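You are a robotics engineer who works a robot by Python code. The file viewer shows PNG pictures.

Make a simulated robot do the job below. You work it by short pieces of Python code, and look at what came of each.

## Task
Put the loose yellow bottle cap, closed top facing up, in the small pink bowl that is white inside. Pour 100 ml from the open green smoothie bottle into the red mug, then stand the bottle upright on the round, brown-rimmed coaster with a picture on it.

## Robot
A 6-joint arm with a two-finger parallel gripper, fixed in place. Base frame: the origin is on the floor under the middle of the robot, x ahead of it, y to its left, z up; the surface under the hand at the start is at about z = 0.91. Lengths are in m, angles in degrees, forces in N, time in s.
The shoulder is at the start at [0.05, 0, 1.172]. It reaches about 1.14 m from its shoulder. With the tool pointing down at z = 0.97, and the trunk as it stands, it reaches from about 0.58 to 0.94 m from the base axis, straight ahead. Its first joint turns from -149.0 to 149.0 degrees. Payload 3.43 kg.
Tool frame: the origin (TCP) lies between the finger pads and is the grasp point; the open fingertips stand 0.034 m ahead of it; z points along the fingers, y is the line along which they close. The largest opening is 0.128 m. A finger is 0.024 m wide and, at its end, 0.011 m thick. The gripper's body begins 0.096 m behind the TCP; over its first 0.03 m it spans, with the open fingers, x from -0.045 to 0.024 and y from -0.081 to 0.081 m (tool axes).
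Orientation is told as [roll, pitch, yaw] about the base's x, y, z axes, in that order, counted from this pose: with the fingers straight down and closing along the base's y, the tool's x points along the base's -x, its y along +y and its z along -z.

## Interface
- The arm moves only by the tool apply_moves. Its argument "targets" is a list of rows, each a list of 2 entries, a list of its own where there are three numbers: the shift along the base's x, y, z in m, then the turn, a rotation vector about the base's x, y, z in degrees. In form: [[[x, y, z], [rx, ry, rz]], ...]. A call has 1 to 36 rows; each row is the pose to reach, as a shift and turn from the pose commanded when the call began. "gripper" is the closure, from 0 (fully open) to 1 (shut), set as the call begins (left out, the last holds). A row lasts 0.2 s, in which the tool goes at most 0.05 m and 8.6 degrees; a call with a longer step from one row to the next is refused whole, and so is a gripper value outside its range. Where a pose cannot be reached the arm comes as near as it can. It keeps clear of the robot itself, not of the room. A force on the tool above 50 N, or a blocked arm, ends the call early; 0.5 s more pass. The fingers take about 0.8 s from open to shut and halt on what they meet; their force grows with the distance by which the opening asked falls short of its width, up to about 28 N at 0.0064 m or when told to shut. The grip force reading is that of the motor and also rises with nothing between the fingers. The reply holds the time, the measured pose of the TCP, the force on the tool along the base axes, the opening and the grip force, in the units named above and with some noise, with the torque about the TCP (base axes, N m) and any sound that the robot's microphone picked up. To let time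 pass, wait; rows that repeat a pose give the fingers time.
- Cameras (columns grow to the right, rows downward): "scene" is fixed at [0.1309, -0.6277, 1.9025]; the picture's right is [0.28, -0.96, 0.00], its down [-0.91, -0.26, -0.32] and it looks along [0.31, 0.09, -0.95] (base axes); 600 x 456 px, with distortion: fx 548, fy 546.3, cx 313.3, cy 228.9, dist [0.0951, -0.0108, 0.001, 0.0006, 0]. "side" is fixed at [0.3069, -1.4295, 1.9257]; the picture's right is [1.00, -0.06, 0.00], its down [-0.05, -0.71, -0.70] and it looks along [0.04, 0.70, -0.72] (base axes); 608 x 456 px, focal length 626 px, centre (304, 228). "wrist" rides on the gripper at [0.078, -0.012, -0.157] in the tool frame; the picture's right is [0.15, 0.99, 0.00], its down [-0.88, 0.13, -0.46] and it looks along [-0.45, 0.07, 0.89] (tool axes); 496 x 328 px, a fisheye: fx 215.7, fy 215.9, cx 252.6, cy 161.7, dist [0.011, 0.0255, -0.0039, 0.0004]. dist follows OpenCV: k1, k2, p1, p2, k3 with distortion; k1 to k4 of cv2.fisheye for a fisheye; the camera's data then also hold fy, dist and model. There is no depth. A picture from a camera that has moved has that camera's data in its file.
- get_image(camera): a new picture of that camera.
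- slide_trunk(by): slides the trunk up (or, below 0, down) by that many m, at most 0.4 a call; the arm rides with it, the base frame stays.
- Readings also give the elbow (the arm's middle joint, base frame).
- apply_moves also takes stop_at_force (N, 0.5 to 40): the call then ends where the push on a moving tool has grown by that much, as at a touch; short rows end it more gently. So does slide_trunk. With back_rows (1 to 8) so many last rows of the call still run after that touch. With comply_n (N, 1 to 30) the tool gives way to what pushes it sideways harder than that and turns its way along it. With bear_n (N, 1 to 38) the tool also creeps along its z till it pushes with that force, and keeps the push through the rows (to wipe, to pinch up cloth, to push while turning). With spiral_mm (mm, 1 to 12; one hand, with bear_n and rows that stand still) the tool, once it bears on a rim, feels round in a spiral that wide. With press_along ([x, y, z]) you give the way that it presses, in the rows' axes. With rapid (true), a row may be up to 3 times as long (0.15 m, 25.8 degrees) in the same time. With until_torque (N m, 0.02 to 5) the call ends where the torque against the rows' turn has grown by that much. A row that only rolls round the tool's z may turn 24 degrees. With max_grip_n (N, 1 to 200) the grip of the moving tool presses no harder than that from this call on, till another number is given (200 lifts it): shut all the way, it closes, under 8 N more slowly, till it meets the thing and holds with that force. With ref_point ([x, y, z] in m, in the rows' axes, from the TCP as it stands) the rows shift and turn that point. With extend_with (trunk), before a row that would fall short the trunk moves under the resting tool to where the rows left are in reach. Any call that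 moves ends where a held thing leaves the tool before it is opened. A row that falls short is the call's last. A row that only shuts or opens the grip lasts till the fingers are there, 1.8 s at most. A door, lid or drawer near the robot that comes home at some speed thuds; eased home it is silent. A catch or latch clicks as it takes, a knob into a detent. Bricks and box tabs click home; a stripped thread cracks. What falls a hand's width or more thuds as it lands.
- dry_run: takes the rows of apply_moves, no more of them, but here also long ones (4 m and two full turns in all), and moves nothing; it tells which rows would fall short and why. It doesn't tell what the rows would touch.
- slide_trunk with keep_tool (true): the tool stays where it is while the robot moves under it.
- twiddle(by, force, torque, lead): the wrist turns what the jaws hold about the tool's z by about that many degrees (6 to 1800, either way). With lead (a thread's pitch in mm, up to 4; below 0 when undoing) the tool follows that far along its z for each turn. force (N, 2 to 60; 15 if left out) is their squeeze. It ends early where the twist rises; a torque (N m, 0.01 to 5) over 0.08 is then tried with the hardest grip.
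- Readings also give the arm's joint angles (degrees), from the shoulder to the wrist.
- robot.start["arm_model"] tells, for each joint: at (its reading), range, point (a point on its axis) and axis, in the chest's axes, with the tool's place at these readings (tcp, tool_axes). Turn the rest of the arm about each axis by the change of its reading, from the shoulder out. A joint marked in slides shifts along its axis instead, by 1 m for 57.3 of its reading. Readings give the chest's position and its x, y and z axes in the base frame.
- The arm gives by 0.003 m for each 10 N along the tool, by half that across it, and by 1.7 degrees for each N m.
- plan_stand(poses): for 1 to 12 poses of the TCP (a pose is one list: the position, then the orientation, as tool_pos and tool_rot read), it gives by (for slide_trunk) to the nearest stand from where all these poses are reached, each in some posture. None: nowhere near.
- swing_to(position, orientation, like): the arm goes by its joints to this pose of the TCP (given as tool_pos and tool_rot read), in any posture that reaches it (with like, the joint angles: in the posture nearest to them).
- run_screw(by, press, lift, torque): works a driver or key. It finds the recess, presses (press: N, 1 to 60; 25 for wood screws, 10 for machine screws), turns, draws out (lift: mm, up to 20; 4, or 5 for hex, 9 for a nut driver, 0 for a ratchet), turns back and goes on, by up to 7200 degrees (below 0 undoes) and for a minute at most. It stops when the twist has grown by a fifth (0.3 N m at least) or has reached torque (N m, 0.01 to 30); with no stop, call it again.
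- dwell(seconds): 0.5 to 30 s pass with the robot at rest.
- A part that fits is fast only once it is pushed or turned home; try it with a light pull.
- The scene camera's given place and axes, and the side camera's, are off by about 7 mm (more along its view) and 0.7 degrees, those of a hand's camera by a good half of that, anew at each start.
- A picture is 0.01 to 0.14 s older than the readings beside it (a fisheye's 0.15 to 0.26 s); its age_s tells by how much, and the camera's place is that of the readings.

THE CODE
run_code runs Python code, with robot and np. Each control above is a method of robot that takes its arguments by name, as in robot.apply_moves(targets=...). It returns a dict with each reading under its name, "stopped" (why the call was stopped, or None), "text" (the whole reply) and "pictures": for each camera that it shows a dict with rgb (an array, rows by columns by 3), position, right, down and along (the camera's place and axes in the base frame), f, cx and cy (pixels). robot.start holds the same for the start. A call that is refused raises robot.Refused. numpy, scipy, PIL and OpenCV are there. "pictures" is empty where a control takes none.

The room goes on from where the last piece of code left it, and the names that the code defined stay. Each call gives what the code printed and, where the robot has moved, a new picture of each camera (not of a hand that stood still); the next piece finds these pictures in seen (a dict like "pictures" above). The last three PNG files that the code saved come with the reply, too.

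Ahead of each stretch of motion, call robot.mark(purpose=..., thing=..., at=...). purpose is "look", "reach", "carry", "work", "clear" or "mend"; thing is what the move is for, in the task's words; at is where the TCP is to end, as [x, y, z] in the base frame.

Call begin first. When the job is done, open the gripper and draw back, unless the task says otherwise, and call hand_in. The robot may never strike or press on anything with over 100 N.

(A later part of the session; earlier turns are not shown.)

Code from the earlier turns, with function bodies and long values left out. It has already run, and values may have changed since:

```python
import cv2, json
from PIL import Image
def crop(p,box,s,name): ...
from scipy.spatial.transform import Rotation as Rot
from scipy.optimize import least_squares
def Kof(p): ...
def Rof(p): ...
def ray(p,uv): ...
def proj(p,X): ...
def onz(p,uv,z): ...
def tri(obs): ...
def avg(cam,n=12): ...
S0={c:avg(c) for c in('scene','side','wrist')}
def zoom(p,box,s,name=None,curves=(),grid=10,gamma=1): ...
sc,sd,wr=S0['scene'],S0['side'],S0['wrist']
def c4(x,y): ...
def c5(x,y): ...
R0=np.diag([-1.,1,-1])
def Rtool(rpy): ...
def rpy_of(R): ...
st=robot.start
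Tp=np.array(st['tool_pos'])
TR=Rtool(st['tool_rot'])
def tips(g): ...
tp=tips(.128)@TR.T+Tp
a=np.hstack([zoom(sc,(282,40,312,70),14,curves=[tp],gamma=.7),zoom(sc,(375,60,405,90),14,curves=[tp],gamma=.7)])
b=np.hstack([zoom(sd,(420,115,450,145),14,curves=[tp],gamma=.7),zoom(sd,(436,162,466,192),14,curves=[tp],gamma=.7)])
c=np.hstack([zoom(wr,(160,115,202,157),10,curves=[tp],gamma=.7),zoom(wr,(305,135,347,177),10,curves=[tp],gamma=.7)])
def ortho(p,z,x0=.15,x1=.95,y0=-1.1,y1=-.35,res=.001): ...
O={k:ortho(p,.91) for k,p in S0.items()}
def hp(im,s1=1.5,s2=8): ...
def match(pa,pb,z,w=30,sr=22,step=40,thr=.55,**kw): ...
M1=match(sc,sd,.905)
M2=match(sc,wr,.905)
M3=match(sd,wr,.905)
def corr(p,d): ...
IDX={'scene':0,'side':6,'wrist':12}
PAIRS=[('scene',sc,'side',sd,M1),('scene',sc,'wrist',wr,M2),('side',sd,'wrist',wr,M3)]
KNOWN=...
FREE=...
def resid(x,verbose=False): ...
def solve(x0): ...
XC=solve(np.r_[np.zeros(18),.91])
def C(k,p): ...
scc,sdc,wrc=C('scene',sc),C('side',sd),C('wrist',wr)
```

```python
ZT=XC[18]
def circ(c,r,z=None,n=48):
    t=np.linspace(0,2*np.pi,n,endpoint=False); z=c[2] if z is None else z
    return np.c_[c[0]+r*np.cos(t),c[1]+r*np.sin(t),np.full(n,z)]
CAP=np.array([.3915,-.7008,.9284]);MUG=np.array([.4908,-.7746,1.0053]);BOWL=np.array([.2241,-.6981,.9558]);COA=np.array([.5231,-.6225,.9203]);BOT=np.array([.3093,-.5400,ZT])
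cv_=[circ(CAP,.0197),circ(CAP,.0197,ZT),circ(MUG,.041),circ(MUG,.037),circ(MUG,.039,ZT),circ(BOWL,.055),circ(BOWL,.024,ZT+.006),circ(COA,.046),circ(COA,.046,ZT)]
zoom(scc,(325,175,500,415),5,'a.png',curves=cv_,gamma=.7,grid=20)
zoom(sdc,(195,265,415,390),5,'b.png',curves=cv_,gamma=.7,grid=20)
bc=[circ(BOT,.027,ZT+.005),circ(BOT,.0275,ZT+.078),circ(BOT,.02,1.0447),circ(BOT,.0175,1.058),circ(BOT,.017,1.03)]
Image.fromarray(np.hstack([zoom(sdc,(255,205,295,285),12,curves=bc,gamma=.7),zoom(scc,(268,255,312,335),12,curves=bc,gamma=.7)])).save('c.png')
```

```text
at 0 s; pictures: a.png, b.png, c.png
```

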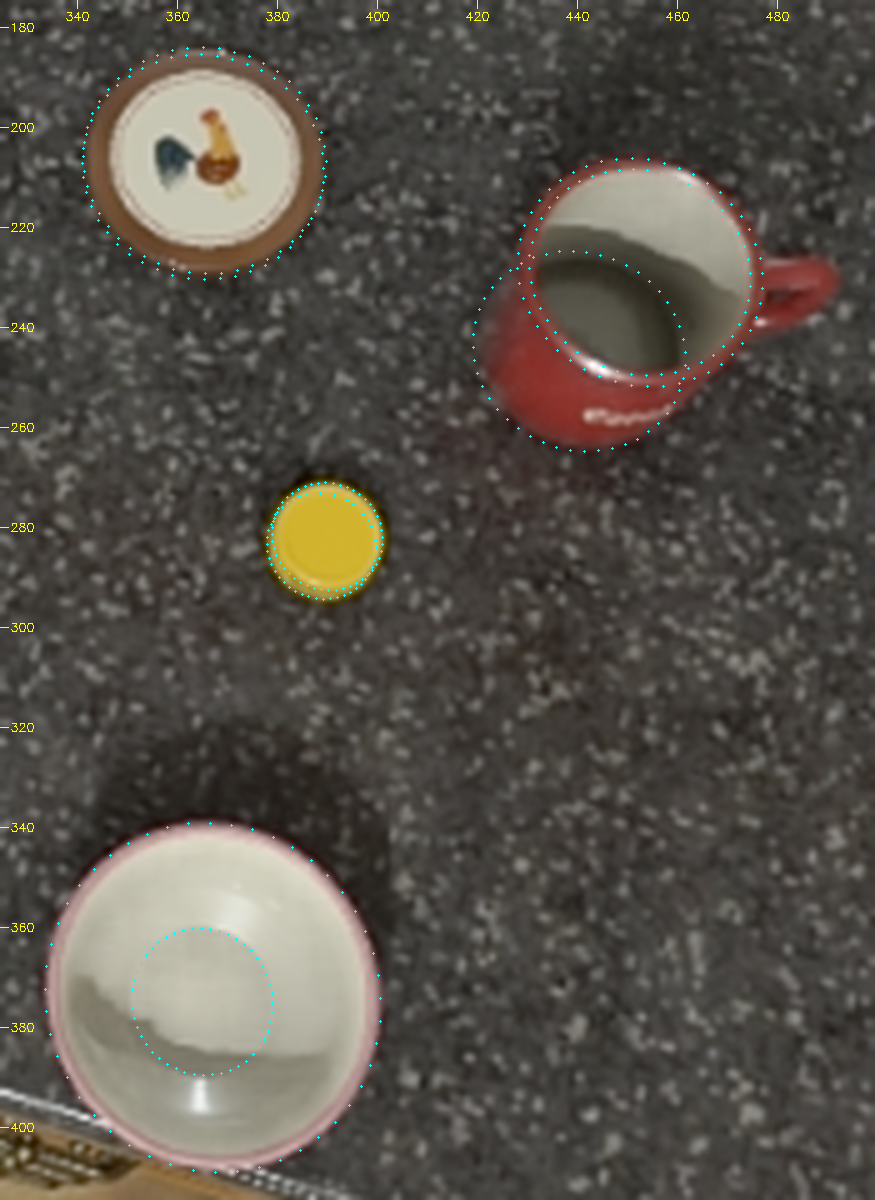

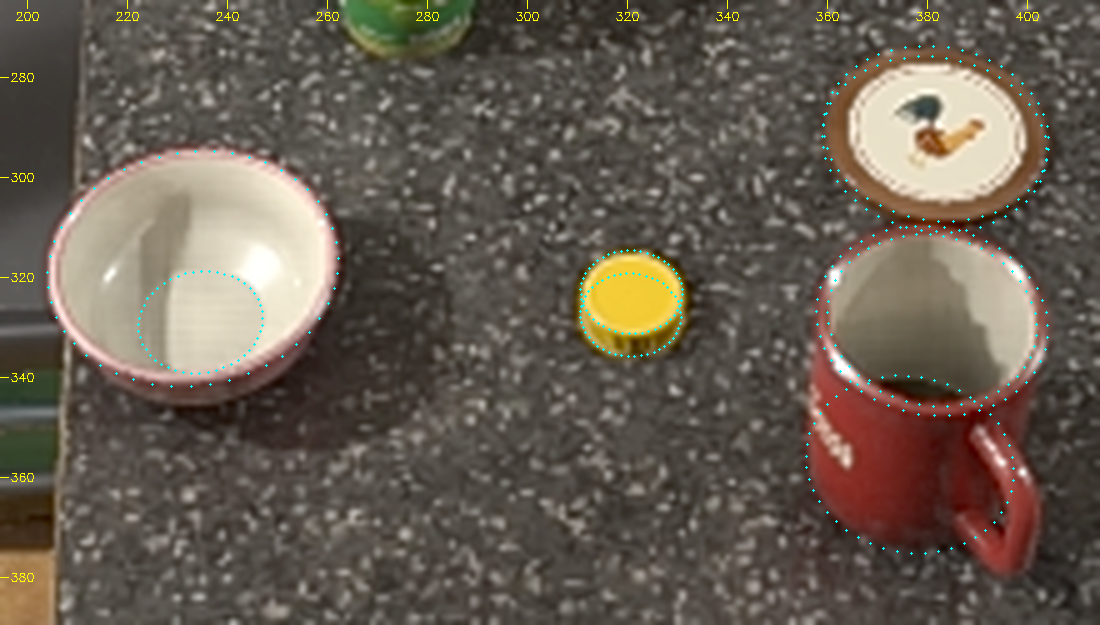

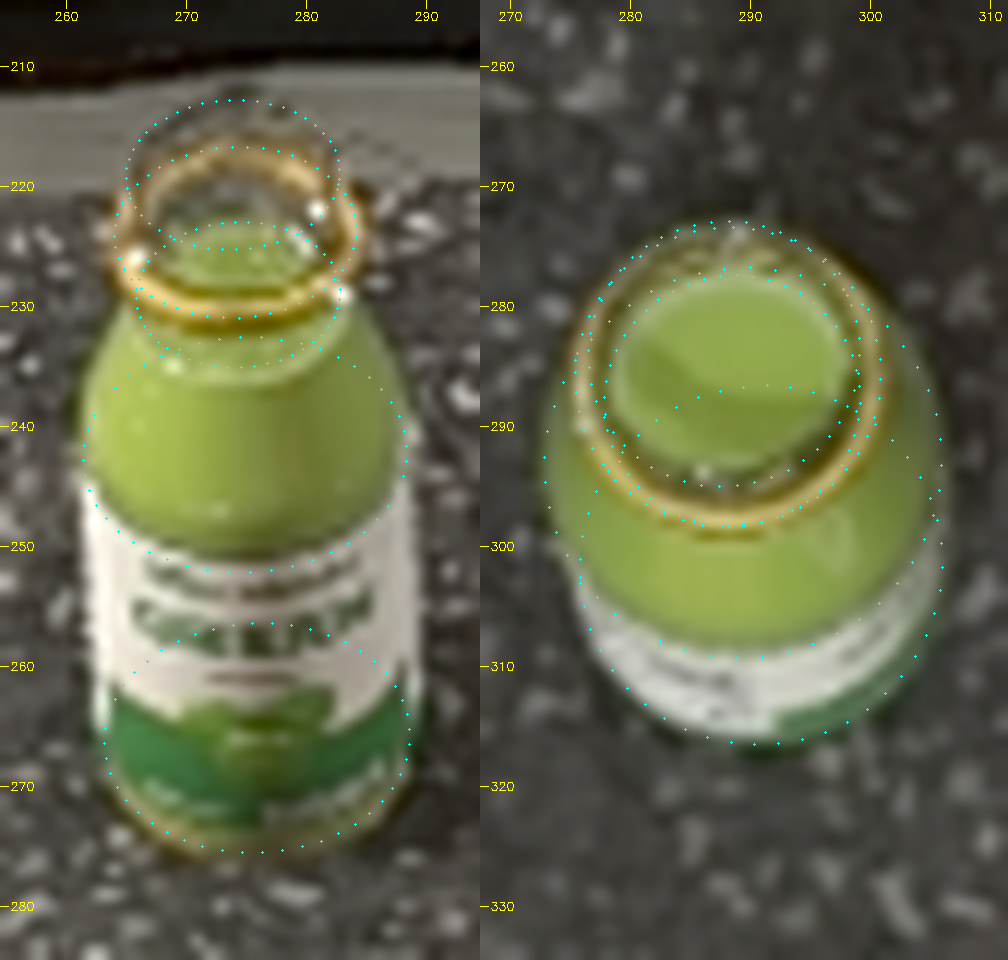

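```python
print(robot.get_image(camera='side').keys())
def ik(p,R,zs=1.1726,flip=False):
    w=np.array(p)-.246*R[:,2]; d=w-[.05,0,zs]; L=np.linalg.norm(d); a=d/L
    az=np.arctan2(d[1],d[0]); el=np.arcsin(a[2])
    n0=np.array([np.sin(az),-np.cos(az),0]); z=R[:,2]
    n=-np.cross(a,z); s=np.linalg.norm(n); n/=s; j6=-np.arctan2(s,a@z)
    if flip: n=-n;j6=-j6
    j5=np.arctan2(np.cross(n0,n)@a,n0@n)
    y0=-n; j7=np.arctan2(np.cross(y0,R[:,1])@z,y0@R[:,1])
    return np.round([-np.degrees(az),90+np.degrees(el),(L-.52)*57.3,np.degrees(j5),np.degrees(j6),np.degrees(j7)],1)
print(ik(Tp,TR))
def Rside(psi,al):
    ps,a=np.radians([psi,al]); h=np.array([np.cos(ps),np.sin(ps),0]); up=np.array([0,0,1.])
    z=h*np.cos(a)-up*np.sin(a); x=h*np.sin(a)+up*np.cos(a); return np.c_[x,np.cross(z,x),z]
def hd(a): return np.array([np.cos(np.radians(a)),np.sin(np.radians(a)),0])
def pourpose(psi,al,s,th,hl=.089,rl=.018,inn=.012,zl=1.02):
    d=hd(psi+90*s); Q=Rot.from_rotvec(np.cross([0,0,1],d)*np.radians(th)).as_matrix()
    lip=np.r_[MUG[:2],zl]-inn*d
    return lip-Q@(d*rl+[0,0,hl]),Q@Rside(psi,al)
for al in(20,35):
  for psi in(20,0,-20,-35,-90,-105,-120,-135,-150):
    print(al,psi,'grasp',ik(BOT+[0,0,.058],Rside(psi,al)),'coaster',ik(COA+[0,0,.058],Rside(psi,al)))
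    for s in(1,-1): print('      pour dir',psi+90*s,ik(*pourpose(psi,al,s,50)),ik(*pourpose(psi,al,s,82)))
```

```text
dict_keys(['stopped', 'text', 'taken', 'pictures'])
[ 4.330e+01  1.116e+02  1.850e+01 -1.000e-01 -1.115e+02 -4.320e+01]
20 20 grasp [  86.1   79.3    6.4   66.9 -101.1   74.2] coaster [ 70.   81.6  13.5  70.2 -87.1  82.1]
      pour dir 110 [ 75.2  81.1  23.   78.8 -78.   31.7] [ 75.2  81.5  22.5  89.4 -75.2  -0.6]
      pour dir -70 [  75.5   80.6   19.9   73.2 -108.1  127.3] [  75.4   81.1   20.3   82.9 -114.4  161.4]
20 0 grasp [ 87.   77.8   1.9  71.  -83.1  79.5] coaster [ 68.8  80.6   9.   72.1 -67.   88.1]
      pour dir 90 [ 75.3  80.3  18.4  81.  -58.6  34.5] [ 75.2  80.6  17.9  93.2 -55.4  -2. ]
      pour dir -90 [ 74.3  79.6  15.4  77.5 -87.6 131.6] [ 74.5  80.2  15.8  86.6 -93.8 162.5]
20 -20 grasp [ 84.8  75.8  -2.4  74.6 -61.8  84.2] coaster [ 64.8  79.6   5.2  71.9 -44.1  95.7]
      pour dir 70 [ 73.5  79.3  14.1  83.  -37.1  37.3] [ 73.1  79.7  13.6 100.6 -33.9  -6.9]
      pour dir -110 [ 70.8  78.7  11.6  81.2 -64.8 135.1] [ 71.2  79.3  11.9  90.8 -70.9 162.1]
20 -35 grasp [ 80.3  74.2  -5.2  77.4 -43.1  88. ] coaster [ 59.9  79.    3.3  66.4 -25.6 106.8]
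      pour dir 55 [ 70.5  78.6  11.4  84.1 -19.5  40. ] [ 69.9  79.1  11.1 117.6 -17.1 -21.9]
      pour dir -125 [ 66.7  78.1   9.7  83.7 -46.1 137.4] [ 67.3  78.7   9.9  95.3 -52.3 160.3]
20 -90 grasp [ 50.   73.8  -5.7 -78.1 -38.1 -89. ] coaster [ 39.6  79.8   5.9 -72.3 -49.5 -93.7]
      pour dir 0 [  52.7   78.3   10.2  -83.   -51.6 -136.7] [  52.2   78.9   10.4  -93.8  -57.7 -161. ]
      pour dir -180 [ 49.3  78.8  12.1 -83.9 -24.7 -39.1] [  49.7   79.2   11.7 -110.2  -21.8   15.1]
20 -105 grasp [ 44.8  75.4  -3.2 -75.3 -57.5 -85.1] coaster [ 36.8  80.6   8.9 -72.2 -66.4 -88.3]
      pour dir -15 [  48.9   78.9   12.4  -80.4  -69.9 -134.4] [  48.6   79.5   12.7  -89.8  -76.  -162.3]
      pour dir -195 [ 46.7  79.5  14.9 -82.6 -41.9 -36.7] [ 47.   79.9  14.5 -98.3 -38.6   5.3]
20 -120 grasp [ 42.2  77.   -0.  -72.6 -74.3 -81.5] coaster [ 35.7  81.4  12.2 -70.9 -81.8 -83.7]
      pour dir -30 [  46.5   79.6   15.3  -77.7  -86.9 -131.8] [  46.3   80.2   15.6  -86.7  -93.  -162.5]
      pour dir -210 [ 45.4  80.2  18.2 -81.1 -57.9 -34.6] [ 45.5  80.6  17.7 -93.3 -54.7   2.1]
20 -135 grasp [ 41.7  78.3   3.3 -69.8 -89.1 -77.9] coaster [ 35.8  82.   15.6 -68.8 -95.8 -79.3]
      pour dir -45 [  45.3   80.3   18.6  -74.6 -102.5 -128.7] [  45.3   80.8   19.   -83.9 -108.7 -161.8]
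      pour dir -225 [ 45.3  80.9  21.7 -79.4 -72.6 -32.6] [ 45.3  81.2  21.2 -90.3 -69.7   0.8]
20 -150 grasp [  42.7   79.4    6.7  -66.6 -102.2  -73.8] coaster [  37.    82.6   18.9  -65.9 -108.7  -74.4]
      pour dir -60 [  45.4   81.    22.   -70.8 -116.8 -124.7] [  45.5   81.4   22.4  -81.  -123.4 -160.4]
      pour dir -240 [ 46.2  81.5  25.  -77.7 -86.4 -30.3] [ 46.1  81.8  24.5 -88.1 -83.8   0.5]
35 20 grasp [ 83.4  84.4   5.5  53.5 -97.7  77.6] coaster [ 67.7  85.9  13.1  55.2 -85.8  88. ]
      pour dir 110 [ 73.5  83.   20.1  69.3 -64.5  37.1] [ 73.6  81.4  19.1  89.9 -58.5  -0.7]
      pour dir -70 [  73.3   83.3   21.9   61.9 -116.1  126. ] [  73.3   82.1   23.3   78.2 -126.6  160. ]
35 0 grasp [ 83.9  83.7   1.5  55.5 -81.4  88.3] coaster [ 66.4  85.5   9.2  54.  -68.2 100.2]
      pour dir 90 [ 72.5  82.5  16.2  66.8 -44.9  45.9] [ 72.   80.7  15.2  94.7 -37.3  -2.8]
      pour dir -90 [ 73.2  82.7  17.9  66.9 -97.8 134.5] [  73.6   81.4   19.2   82.4 -107.3  163. ]
35 -20 grasp [ 81.6  82.8  -2.3  54.2 -62.7 100.9] coaster [ 62.9  85.1   6.   47.  -49.7 117.3]
      pour dir 70 [ 69.6  81.9  12.8  54.4 -24.6  64.5] [ 68.5  80.   12.2 110.8 -14.7 -16. ]
      pour dir -110 [ 71.2  82.1  14.3  69.5 -77.3 142. ] [ 72.1  80.7  15.4  86.  -86.2 164.4]
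35 -35 grasp [ 77.5  82.1  -4.6  48.7 -47.4 114.6] coaster [ 58.7  84.9   4.3  33.2 -37.  138.3]
      pour dir 55 [ 66.2  81.5  11.1  11.9 -13.5 111.8] [  64.7   79.6   10.7 -139.    -7.7 -123.7]
      pour dir -125 [ 68.4  81.7  12.1  69.8 -60.6 148.1] [ 69.7  80.2  12.9  88.8 -69.  164.6]
35 -90 grasp [  52.5   82.    -5.1  -46.2  -43.6 -119.2] coaster [  41.7   85.2    6.6  -49.3  -53.8 -112.7]
      pour dir 0 [  51.4   81.8   12.6  -69.9  -65.5 -146.2] [  50.2   80.3   13.6  -88.   -74.  -164.6]
      pour dir -180 [ 53.5  81.6  11.5 -30.3 -15.5 -92.1] [  54.8   79.7   11.  -175.8   -5.7   79.2]
35 -105 grasp [  48.    82.6   -2.9  -53.3  -59.  -103.8] coaster [  39.2   85.5    9.1  -53.9  -67.7 -100.6]
      pour dir -15 [  48.9   82.3   15.   -69.1  -81.8 -140.4] [  48.1   80.9   16.2  -85.2  -90.9 -164.2]
      pour dir -195 [ 50.3  82.   13.5 -59.  -28.9 -58.6] [  51.3   80.1   12.7 -104.4  -19.6   10.3]
35 -120 grasp [ 45.4  83.3  -0.2 -55.4 -73.5 -93.4] coaster [ 38.   85.8  12.  -55.2 -81.1 -91.1]
      pour dir -30 [  47.6   82.7   17.8  -67.   -97.1 -134.7] [  47.2   81.4   19.1  -82.6 -106.6 -163. ]
      pour dir -210 [ 48.3  82.4  16.  -66.6 -44.2 -46.3] [ 48.8  80.6  15.1 -95.  -36.5   3. ]
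35 -135 grasp [ 44.7  83.9   2.8 -55.1 -86.8 -84.8] coaster [ 37.9  86.1  15.  -54.5 -93.5 -82.7]
      pour dir -45 [  47.3   83.1   20.8  -63.6 -111.1 -128.6] [  47.2   81.9   22.1  -79.6 -121.3 -161.1]
      pour dir -225 [ 47.3  82.9  18.9 -69.  -59.  -39.2] [ 47.4  81.2  17.9 -91.  -52.6   1. ]
35 -150 grasp [ 45.4  84.4   5.7 -53.3 -98.7 -76.9] coaster [  38.9   86.3   18.   -52.3 -105.   -74.5]
      pour dir -60 [  47.8   83.5   23.7  -58.5 -123.8 -121.2] [  48.1   82.3   25.1  -75.6 -135.1 -157.8]
      pour dir -240 [ 47.4  83.3  21.9 -69.4 -73.1 -33.9] [ 47.1  81.7  20.9 -88.4 -67.8   0.5]
at 0 s; pictures: none, as the robot has not moved
```

```python
Image.fromarray(np.hstack([zoom(scc,(330,335,405,410),9,gamma=1.8),zoom(sdc,(197,280,272,355),9,gamma=2.5)])).save('a.png')
pts=np.array([(78,978),(100,992),(120,1012),(150,1028),(180,1043),(215,1053),(260,1057),(300,1057),(330,1053)])/5-.5+[325,175]
for laz in(-5,0,5):
  for D in(.037,):
    l=hd(laz); out=[]
    def back(X):
        q=X[:2]-BOWL[:2]; b=q@l[:2]; return b+np.sqrt(b*b-q@q+.0525**2)
    k=back(onz(scc,pts[4],BOWL[2]-D)[0])/D
    for uv in pts:
        d=D
        for i in range(10): X=onz(scc,uv,BOWL[2]-d)[0]; d=back(X)/k
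        out.append((round(1000*np.linalg.norm(X[:2]-BOWL[:2]),1),round(1000*(D-d),1)))
    print(laz,k,out)
```

```text
-5 0.9941571242432498 [(np.float64(43.5), np.float64(15.6)), (np.float64(35.3), np.float64(7.1)), (np.float64(28.7), np.float64(4.7)), (np.float64(20.2), np.float64(1.0)), (np.float64(15.9), np.float64(0.0)), (np.float64(17.3), np.float64(-0.5)), (np.float64(26.1), np.float64(0.2)), (np.float64(36.7), np.float64(4.3)), (np.float64(44.6), np.float64(10.2))]
0 0.9994620949215262 [(np.float64(43.3), np.float64(12.6)), (np.float64(35.2), np.float64(4.7)), (np.float64(28.6), np.float64(3.1)), (np.float64(20.1), np.float64(0.2)), (np.float64(15.9), np.float64(0.0)), (np.float64(17.3), np.float64(0.3)), (np.float64(26.0), np.float64(2.0)), (np.float64(36.5), np.float64(7.0)), (np.float64(44.3), np.float64(13.5))]
5 1.0070564127341797 [(np.float64(43.2), np.float64(9.0)), (np.float64(35.0), np.float64(2.1)), (np.float64(28.5), np.float64(1.4)), (np.float64(20.0), np.float64(-0.6)), (np.float64(15.9), np.float64(0.0)), (np.float64(17.3), np.float64(1.1)), (np.float64(26.0), np.float64(3.7)), (np.float64(36.3), np.float64(9.4)), (np.float64(44.0), np.float64(16.3))]
at 0 s; pictures: a.png
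```

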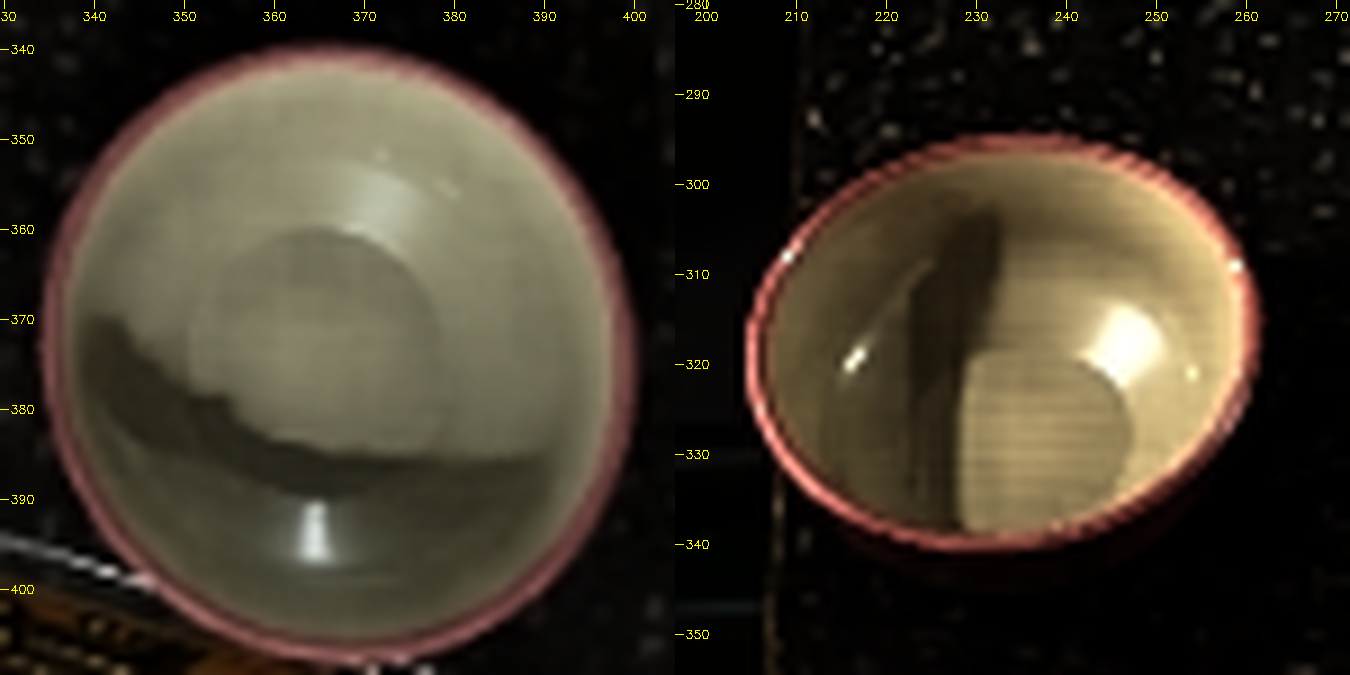

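```python
from scipy.interpolate import PchipInterpolator, CubicSpline
from scipy.spatial.transform import RotationSpline, Slerp
CUR={'p':Tp.copy(),'R':Rtool([0,0,0])}
LOG=[]
def rows_of(poses): return [[(np.array(p)-CUR['p']).tolist(),np.degrees(Rot.from_matrix(R@CUR['R'].T).as_rotvec()).tolist()] for p,R in poses]
def retime(Ps,Rs,v=.04,w=7.,ramp=2.5):
    Ps=np.array(Ps); ds=np.maximum(np.linalg.norm(np.diff(Ps,axis=0),axis=1)/v,np.degrees((Rs[1:]*Rs[:-1].inv()).magnitude())/w)+1e-9
    s=np.r_[0,np.cumsum(ds)]; n=1
    while True:
        k=np.arange(n)+.5; sp=np.minimum(1,np.minimum(k,n-k)/ramp)
        if sp.sum()>=s[-1]: break
        n+=1
    q=np.minimum(np.cumsum(sp)/sp.sum()*s[-1],s[-1]); sl=Slerp(s,Rs)
    return [(np.array([np.interp(t,s,Ps[:,i]) for i in range(3)]),sl(t).as_matrix()) for t in q]
def bez(pts,t):
    pts=[np.array(p,float)[None,:] for p in pts]; t=np.asarray(t)[:,None]
    while len(pts)>1: pts=[a*(1-t)+b*t for a,b in zip(pts[:-1],pts[1:])]
    return pts[0]
def path(ctrl,R=None,rr=(0,1),**kw):
    t=np.linspace(0,1,200); Ps=bez([CUR['p']]+list(ctrl),t); R=CUR['R'] if R is None else R
    u=np.clip((t-rr[0])/(rr[1]-rr[0]),0,1)
    return retime(Ps,Slerp([0,1],Rot.from_matrix([CUR['R'],R]))(u),**kw)
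def go(poses,show=True,**kw):
    r=robot.apply_moves(targets=rows_of(poses),**kw); LOG.append(r)
    if r['stopped']: CUR['p']=np.array(r['tool_pos']);CUR['R']=Rtool(r['tool_rot']); print('STOPPED',r['stopped'])
    else: CUR['p']=np.array(poses[-1][0]);CUR['R']=poses[-1][1]
    if show: print(r['text'])
    return r
def hold(n): return [(CUR['p'].copy(),CUR['R'].copy())]*n
RC=Rtool([0,0,30])
ps=path([[CAP[0]+.02,CAP[1]+.015,1.13],[CAP[0],CAP[1],1.01]],RC,rr=(0,.85))
d=robot.dry_run(targets=rows_of(ps)); print(len(ps),d['text'],d.keys())
robot.mark(purpose='reach',thing='yellow bottle cap',at=[CAP[0],CAP[1],.954])
r=go(ps,gripper=.5)
S1={c:avg(c,8) for c in('scene','side','wrist')}; r1=r
zoom(C('wrist',S1['wrist']),(0,0,496,328),2,'a.png',curves=cv_+bc,grid=50)
```

```text
12 every row is in reach dict_keys(['stopped', 'text', 'every row is in reach', 'pictures'])
time: 3.0
tool_pos: [0.392, -0.6989, 1.0091]
tool_rot: [0.1, 0.1, 30.0]
ft_force: [0.1, -0.3, -0.8]
wrist_torque: [0.0, 0.01, -0.03]
finger_gap: 0.0636
grip_force: 0.0
joint angles: [63.9, 96.2, 0.0, 15.1, -0.2, -96.2, -93.8]
elbow: [0.3492, -0.6081, 1.2464]
joints allow a turn about the tool's z of: [260.0, -70.0]
trunk travel left (down, up): [-0.647, 0.063]
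chest position: [0.0007, -0.0, 1.1726]
chest axes: [[1.0, -0.0002, 0.0001], [0.0002, 1.0, 0.0], [-0.0001, 0.0, 1.0]]
at 3 s; pictures: scene, wrist, side, a.png
```

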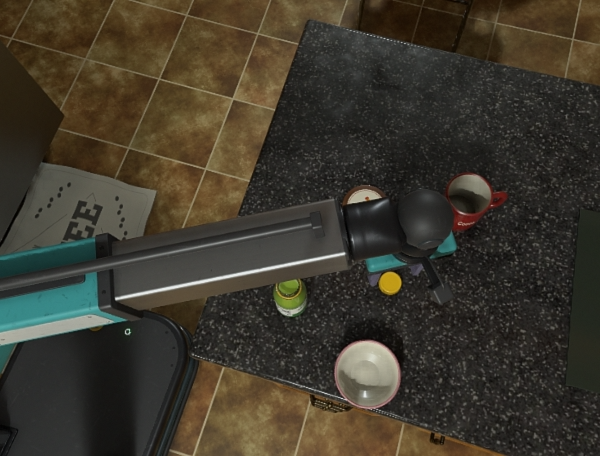

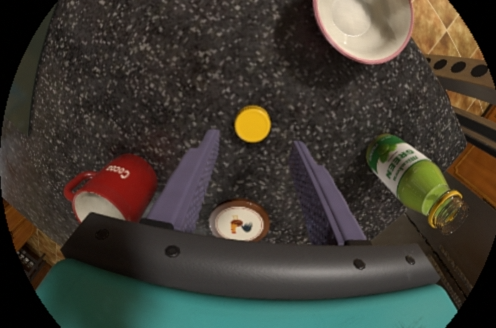

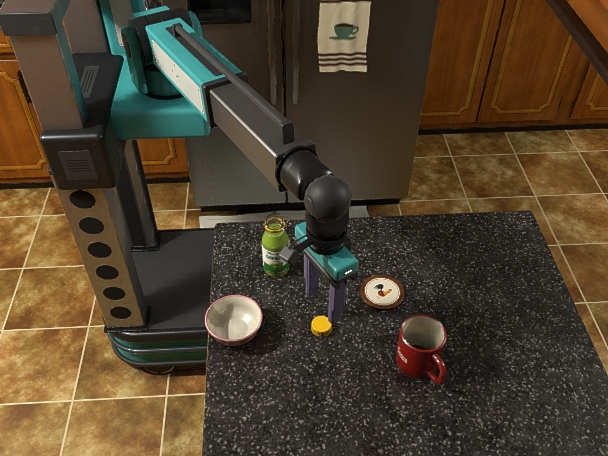

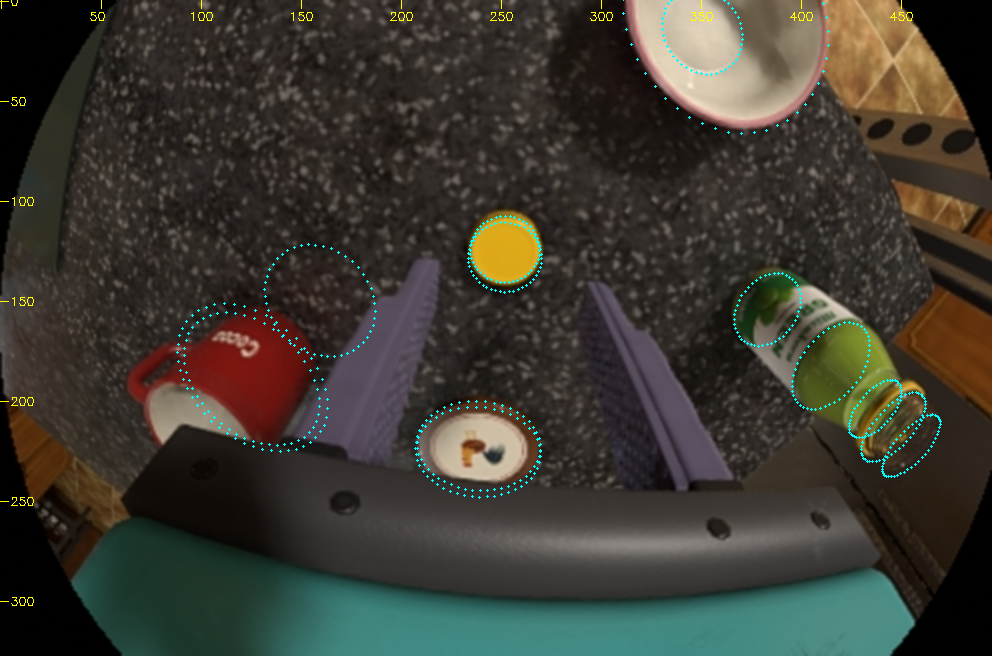

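```python
for p,R in ps: print(np.round(p,3),'horizontal distance to old mug',round(np.linalg.norm(p[:2]-MUG[:2]),3),'tip over rim',round(p[2]-.034-MUG[2],3))
S1={c:avg(c,12) for c in('scene','side','wrist')}
def yel(p):
    a=p['rgb'].astype(float); m=(a[...,0]>150)&(a[...,1]>110)&(a[...,2]<70)&(a[...,0]>a[...,1]*1.1)
    n,l,s,c=cv2.connectedComponentsWithStats(m.astype(np.uint8)); i=1+np.argmax(s[1:,4]); return c[i],s[i,4]
for i in range(4):
    p=robot.get_image(camera='wrist')['pictures']['wrist']; print(p['age_s'],p['position'],p['along'],yel(p))
w1=S1['wrist']; print(w1['position'],proj(C('wrist',w1),CAP))
print(tri([(C('scene',S1['scene']),(470,194.5)),(C('side',S1['side']),(423.5,333))]))
zoom(C('scene',S1['scene']),(420,160,520,240),8,'a.png',gamma=.7)
zoom(C('side',S1['side']),(285,260,465,400),6,'b.png',gamma=.7,curves=[tips(.0636)@Rtool(r1['tool_rot']).T+r1['tool_pos']])
zoom(w1,(355,120,485,245),8,'c.png',gamma=.7)
```

```text
[ 0.615 -0.542  1.234] horizontal distance to old mug 0.263 tip over rim 0.194
[ 0.597 -0.555  1.224] horizontal distance to old mug 0.244 tip over rim 0.185
[ 0.569 -0.575  1.208] horizontal distance to old mug 0.214 tip over rim 0.169
[ 0.54  -0.595  1.191] horizontal distance to old mug 0.186 tip over rim 0.151
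[ 0.512 -0.615  1.172] horizontal distance to old mug 0.161 tip over rim 0.132
[ 0.486 -0.634  1.151] horizontal distance to old mug 0.141 tip over rim 0.112
[ 0.46  -0.652  1.128] horizontal distance to old mug 0.127 tip over rim 0.089
[ 0.436 -0.669  1.102] horizontal distance to old mug 0.119 tip over rim 0.063
[ 0.415 -0.683  1.073] horizontal distance to old mug 0.118 tip over rim 0.034
[ 0.399 -0.695  1.039] horizontal distance to old mug 0.121 tip over rim 0.0
[ 0.393 -0.7    1.018] horizontal distance to old mug 0.123 tip over rim -0.022
[ 0.392 -0.701  1.01 ] horizontal distance to old mug 0.124 tip over rim -0.029
0.164 [ 0.3305 -0.747   1.1655] [ 0.3536  0.282  -0.8919] (array([252.52848101, 124.2257384 ]), np.int32(948))
0.164 [ 0.3305 -0.747   1.1655] [ 0.3536  0.282  -0.8919] (array([252.55928646, 124.19202518]), np.int32(953))
0.164 [ 0.3305 -0.747   1.1655] [ 0.3536  0.282  -0.8919] (array([252.5302714 , 124.17536534]), np.int32(958))
0.164 [ 0.3305 -0.747   1.1655] [ 0.3536  0.282  -0.8919] (array([252.48598131, 124.15991693]), np.int32(963))
[ 0.3305 -0.747   1.1655] [[252.0623634  128.64938615]]
(array([ 0.56253523, -0.79044625,  1.00568415]), [array([ 0.1, -1. ]), array([-0.9,  0.4])])
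at 3 s; pictures: a.png, b.png, c.png
```

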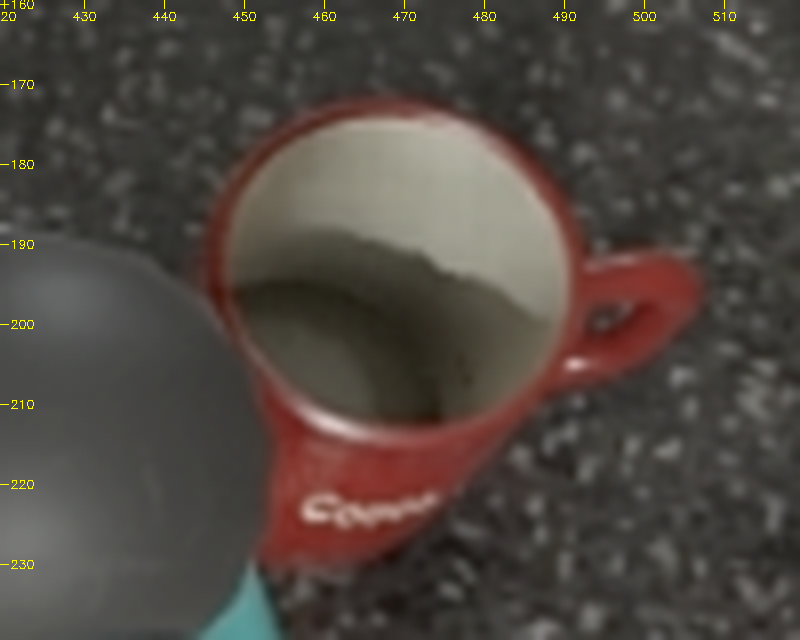

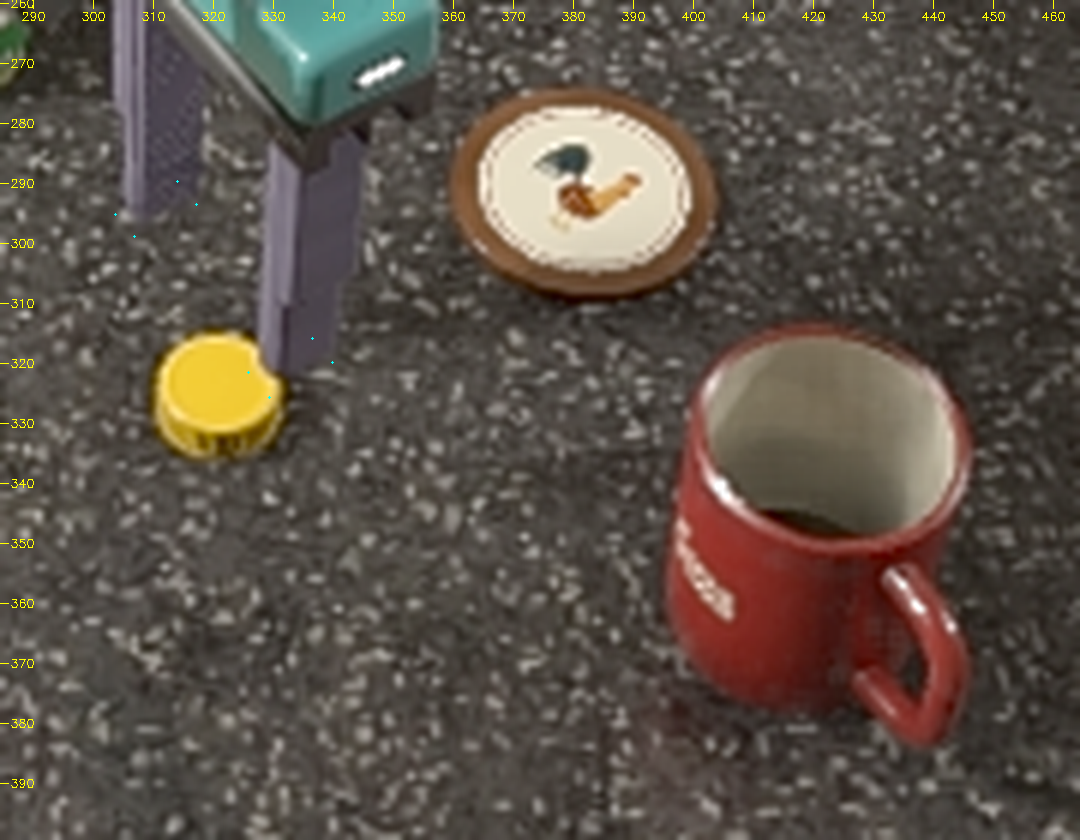

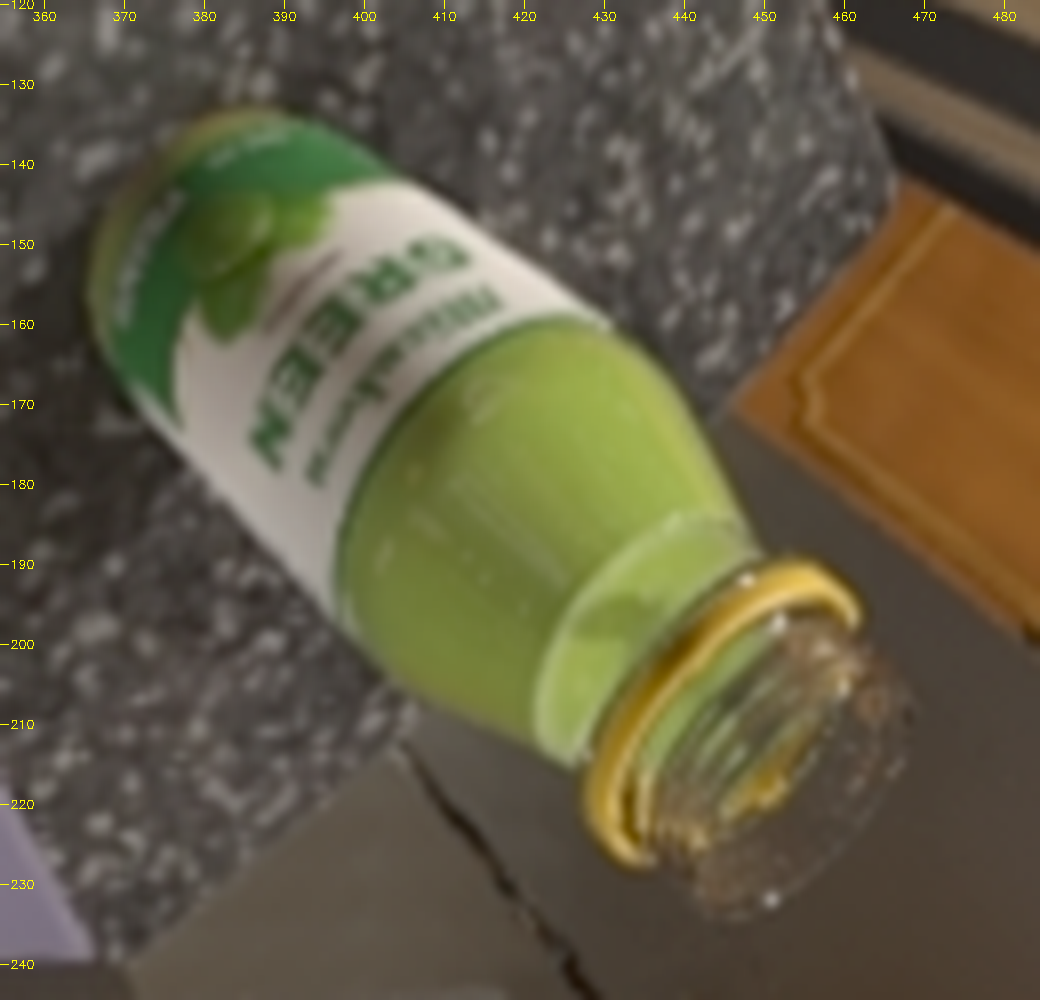

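```python
def handfix(w,ref=(('scene',sc),('side',sd)),box=dict(x0=.17,x1=.65,y0=-.95,y1=-.45),verbose=True):
    wc=C('wrist',w); X=[];U=[]
    for k,p in ref:
        for m in match(C(k,p),wc,ZT,w=20,sr=12,step=20,thr=.7,**box): X.append(m[3]);U.append(m[1])
    X=np.array(X);U=np.array(U)
    s=least_squares(lambda d:np.r_[(proj(corr(wc,d),X)-U).ravel()/.3,d/np.array([.004]*3+[.01]*3)],np.zeros(6),x_scale=.003,loss='soft_l1')
    q=corr(wc,s.x)
    if verbose: print(len(X),'rms px',(proj(q,X)-U).std(0),'cam shift mm',np.round(1000*(q['position']-wc['position']),1),'rot deg',np.round(np.degrees(Rot.from_matrix(Rof(q).T@Rof(wc)).as_rotvec()),2))
    return q,wc
w1f,w1c=handfix(w1)
def truetcp(q,wc,r): return q['position']+Rof(q).T@Rof(wc)@(np.array(r['tool_pos'])-wc['position'])
print(truetcp(w1f,w1c,r1),r1['tool_pos'])
print(proj(w1c,tips(.0636)@Rtool(r1['tool_rot']).T+r1['tool_pos']))
zoom(w1f,(190,90,320,180),8,'a.png',curves=[circ(CAP,.0197),circ(CAP,.0197,ZT),proj(w1c,tips(.0636)@Rtool(r1['tool_rot']).T+r1['tool_pos'])])
zoom(w1f,(355,120,485,245),8,'c.png',gamma=.7,curves=bc)
```

```text
260 rms px [0.09645142 0.09081899] cam shift mm [1.8 0.5 3.5] rot deg [ 0.05 -0.12  0.06]
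[ 0.3940765  -0.69822458  1.01271515] [0.392, -0.6989, 1.0091]
[[218.83139511 129.06344212]
 [206.29160277 127.5552092 ]
 [216.69314931 154.26320792]
 [204.77248306 152.73718266]
 [291.5054396  139.02719304]
 [303.3974146  140.85725706]
 [285.88988725 163.23217342]
 [297.2892891  164.72785157]]
at 3 s; pictures: a.png, c.png
```

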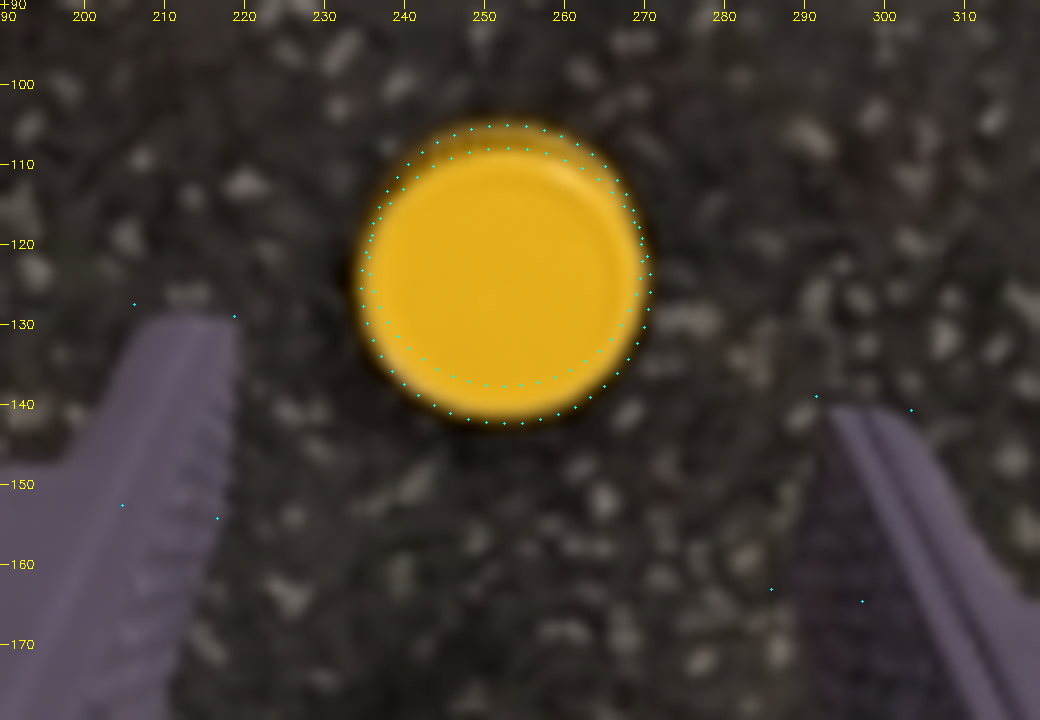

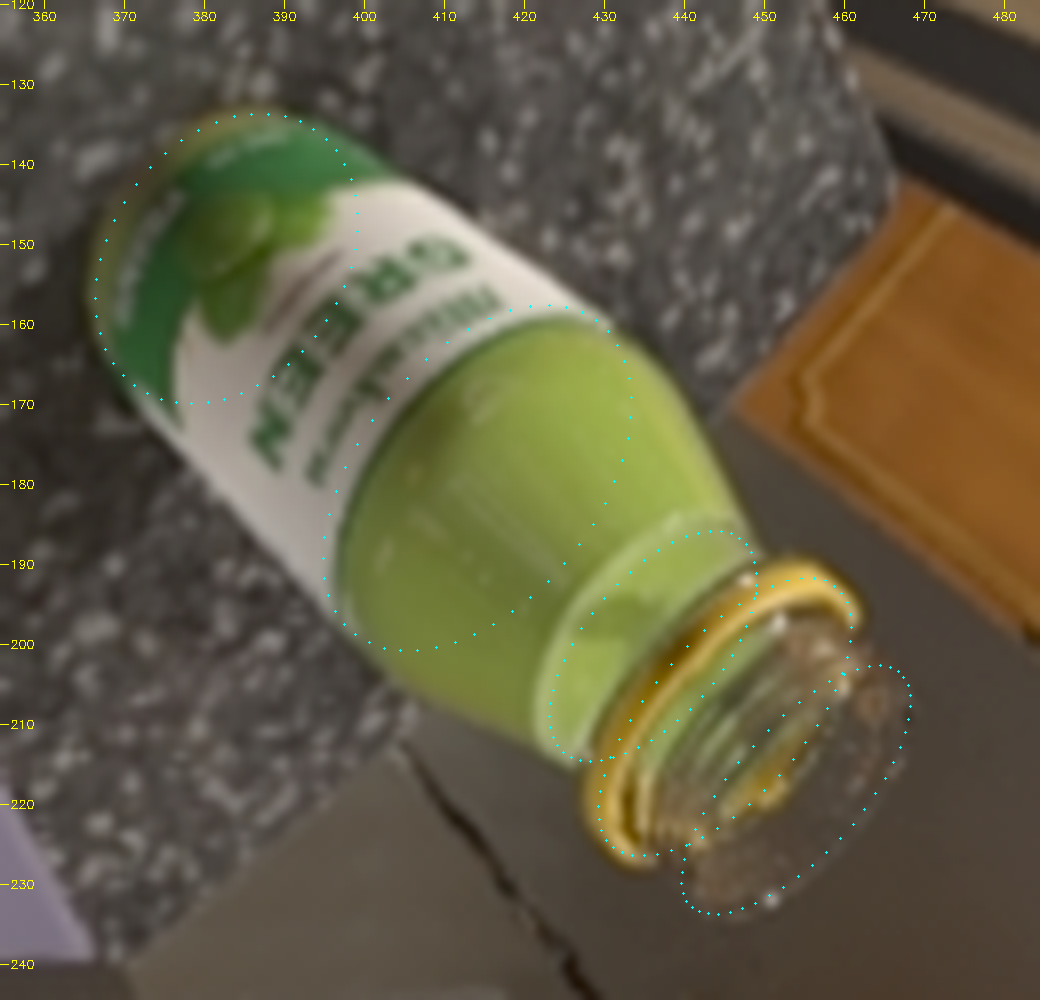

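```python
box=dict(x0=.17,x1=.65,y0=-.95,y1=-.45)
Ma=match(scc,w1f,ZT,w=20,sr=8,step=25,thr=.75,**box);Mb=match(sdc,w1f,ZT,w=20,sr=8,step=25,thr=.75,**box)
M1=match(scc,sdc,ZT,sr=8);M2=match(scc,wrc,ZT,sr=8);M3=match(sdc,wrc,ZT,sr=8)
PAIRS=[('scene',sc,'side',sd,M1),('scene',sc,'wrist',wr,M2),('side',sd,'wrist',wr,M3),('scene',sc,'wrist',w1,Ma),('side',sd,'wrist',w1,Mb)]
FREE.append([('scene',sc,(288.2,286)),('side',sd,(274.3,223.8)),('wrist',w1,proj(w1f,[.3093,-.54,1.0447])[0]+[-.5,-.2])])
XC=solve(XC); ZT=XC[18]
scc,sdc,wrc=C('scene',sc),C('side',sd),C('wrist',wr)
w1f,w1c=handfix(w1); print(truetcp(w1f,w1c,r1),r1['tool_pos'],CUR['p'])
COA,_=tri([(scc,c4(464,147)),(sdc,c5(962,457)),(wrc,(219.3,44.5))]);print('coaster',COA,_)
CAP,_=tri([(scc,c4(562,449)),(sdc,c5(657,617)),(w1f,(252.5,125))]);print('cap',CAP,_)
BOWL,_=tri([(scc,c4(470,815)),(sdc,c5(219,590))]);print('bowl',BOWL,_)
RING,_=tri([(scc,(288.2,286)),(sdc,(274.3,223.8))]);print('ring',RING,_)
MUG0,_=tri([(scc,c4(812,236)),(sdc,c5(956,644))])
MUG,_=tri([(scc,(469.2,193.4)),(sdc,(423.2,332.7))]);print('mug',MUG,_,MUG0)
```

```text
scene side 146 rms mm [0.05 0.1 ]
scene wrist 117 rms mm [0.21 0.2 ]
side wrist 92 rms mm [0.2  0.17]
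scene wrist 83 rms mm [0.19 0.21]
side wrist 85 rms mm [0.2  0.21]
scene [ 0.1 -0.7]
scene [0.7 0.1]
scene [1.  0.1]
side [-0.6  0.2]
side [-0.5  0.3]
side [-0.  -0.4]
wrist [-0.5  0.1]
wrist [-2.  -0.7]
wrist [-2.3  0.4]
wrist [0.3 1.5]
[ 0.48872325 -0.77591572  1.00177594] [array([-0. ,  0.2]), array([ 0.1, -0.1])]
[ 0.30588721 -0.53765293  1.04155267] [array([ 0. , -0.2]), array([-0.2,  0. ])]
[0.20871211 0.04831939 0.27545118] [array([0., 0.]), array([ 0., -0.])]
[ 0.2096638  -0.05013196  0.27790367] [array([-0.2, -0.1]), array([-0.1, -0.1])]
[ 0.30610598 -0.53745244  1.04101157] [array([-0.1, -0.3]), array([-0.1,  0.2]), array([ 0.3, -0.1])]
[[-1.8  3.   3.2 -4.  -3.9  0.6]
 [-4.8 -3.2 -3.4 -5.5 -5.6 -0.1]
 [-0.9 -3.  14.  -2.3 -0.2 -4.8]] 0.9084151528282545
[0.7 0.7 0.8 0.7 0.6 0.7 0.8 0.7 0.8 0.5 0.7 0.5 0.3 0.3 0.6 0.6 0.5 0.7
 0.6]
268 rms px [0.09573367 0.08461677] cam shift mm [-0.4  0.4  0.2] rot deg [-0.08 -0.07  0.01]
[ 0.39180388 -0.6986959   1.00928312] [0.392, -0.6989, 1.0091] [ 0.3915 -0.7008  1.01  ]
coaster [ 0.52221636 -0.62198556  0.91559233] [array([-0. ,  0.1]), array([-0.2, -0.1]), array([-0.1,  0.2])]
cap [ 0.38847226 -0.70101041  0.92371453] [array([0.1, 0.1]), array([-0.1,  0.1]), array([0.1, 0.5])]
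bowl [ 0.2190196  -0.69731075  0.95153682] [array([ 0. , -0.1]), array([-0.1,  0. ])]
ring [ 0.30588721 -0.53765293  1.04155267] [array([ 0. , -0.2]), array([-0.2,  0. ])]
mug [ 0.56220614 -0.79069617  1.00154578] [array([ 0. , -0.4]), array([-0.4,  0.2])] [ 0.48872325 -0.77591572  1.00177594]
at 3 s; pictures: none, as the robot has not moved
```

```python
g=np.array([.3887,-.7020,.9503])
robot.mark(purpose='reach',thing='yellow bottle cap',at=g.tolist())
r=go(path([g+[0,0,.03],g],v=.022,ramp=2))
if not r['stopped']:
    r=go(hold(1),gripper=1,max_grip_n=12)
r2=r; S2={c:avg(c,6) for c in('side','wrist')}
w2f,w2c=handfix(S2['wrist']); print(truetcp(w2f,w2c,r),r['tool_pos'],CUR['p'])
tt=tips(r['finger_gap'])@Rtool(r['tool_rot']).T+r['tool_pos']
Image.fromarray(np.hstack([zoom(w2f,(200,100,310,200),6,curves=[circ(CAP,.0197),circ(CAP,.0197,ZT)]),zoom(C('side',S2['side']),(295,295,345,345),12,curves=[tt],gamma=.7)])).save('a.png')
```

```text
time: 4.2
tool_pos: [0.3883, -0.702, 0.9508]
tool_rot: [0.1, 0.2, 30.0]
ft_force: [0.6, 1.1, 0.4]
wrist_torque: [0.0, 0.0, 0.0]
finger_gap: 0.0636
grip_force: 0.1
joint angles: [64.2, 91.9, 0.0, 14.9, -0.2, -91.9, -94.1]
elbow: [0.3473, -0.6119, 1.1936]
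joints allow a turn about the tool's z of: [260.0, -70.0]
trunk travel left (down, up): [-0.647, 0.063]
chest position: [0.0007, -0.0, 1.1726]
chest axes: [[1.0, -0.0001, 0.0001], [0.0001, 1.0, 0.0], [-0.0001, 0.0, 1.0]]
time: 6.2
tool_pos: [0.3882, -0.7021, 0.9506]
tool_rot: [0.0, 0.1, 30.0]
ft_force: [0.6, -0.1, -1.1]
mean force: [-0.05, -0.03, -0.01]
wrist_torque: [0.03, 0.06, 0.02]
finger_gap: 0.0398
grip_force: 10.3
joint angles: [64.2, 91.8, 0.0, 14.9, -0.1, -91.9, -94.1]
elbow: [0.3473, -0.6119, 1.1936]
joints allow a turn about the tool's z of: [260.0, -70.0]
trunk travel left (down, up): [-0.647, 0.063]
chest position: [0.0007, -0.0, 1.1726]
chest axes: [[1.0, -0.0001, 0.0001], [0.0001, 1.0, 0.0], [-0.0001, 0.0, 1.0]]
251 rms px [0.10493251 0.09255972] cam shift mm [ 0.2  0.8 -0. ] rot deg [-0.15  0.04 -0.01]
[ 0.3883678  -0.7016906   0.95042433] [0.3882, -0.7021, 0.9506] [ 0.3887 -0.702   0.9503]
at 6 s; pictures: scene, wrist, side, a.png
```

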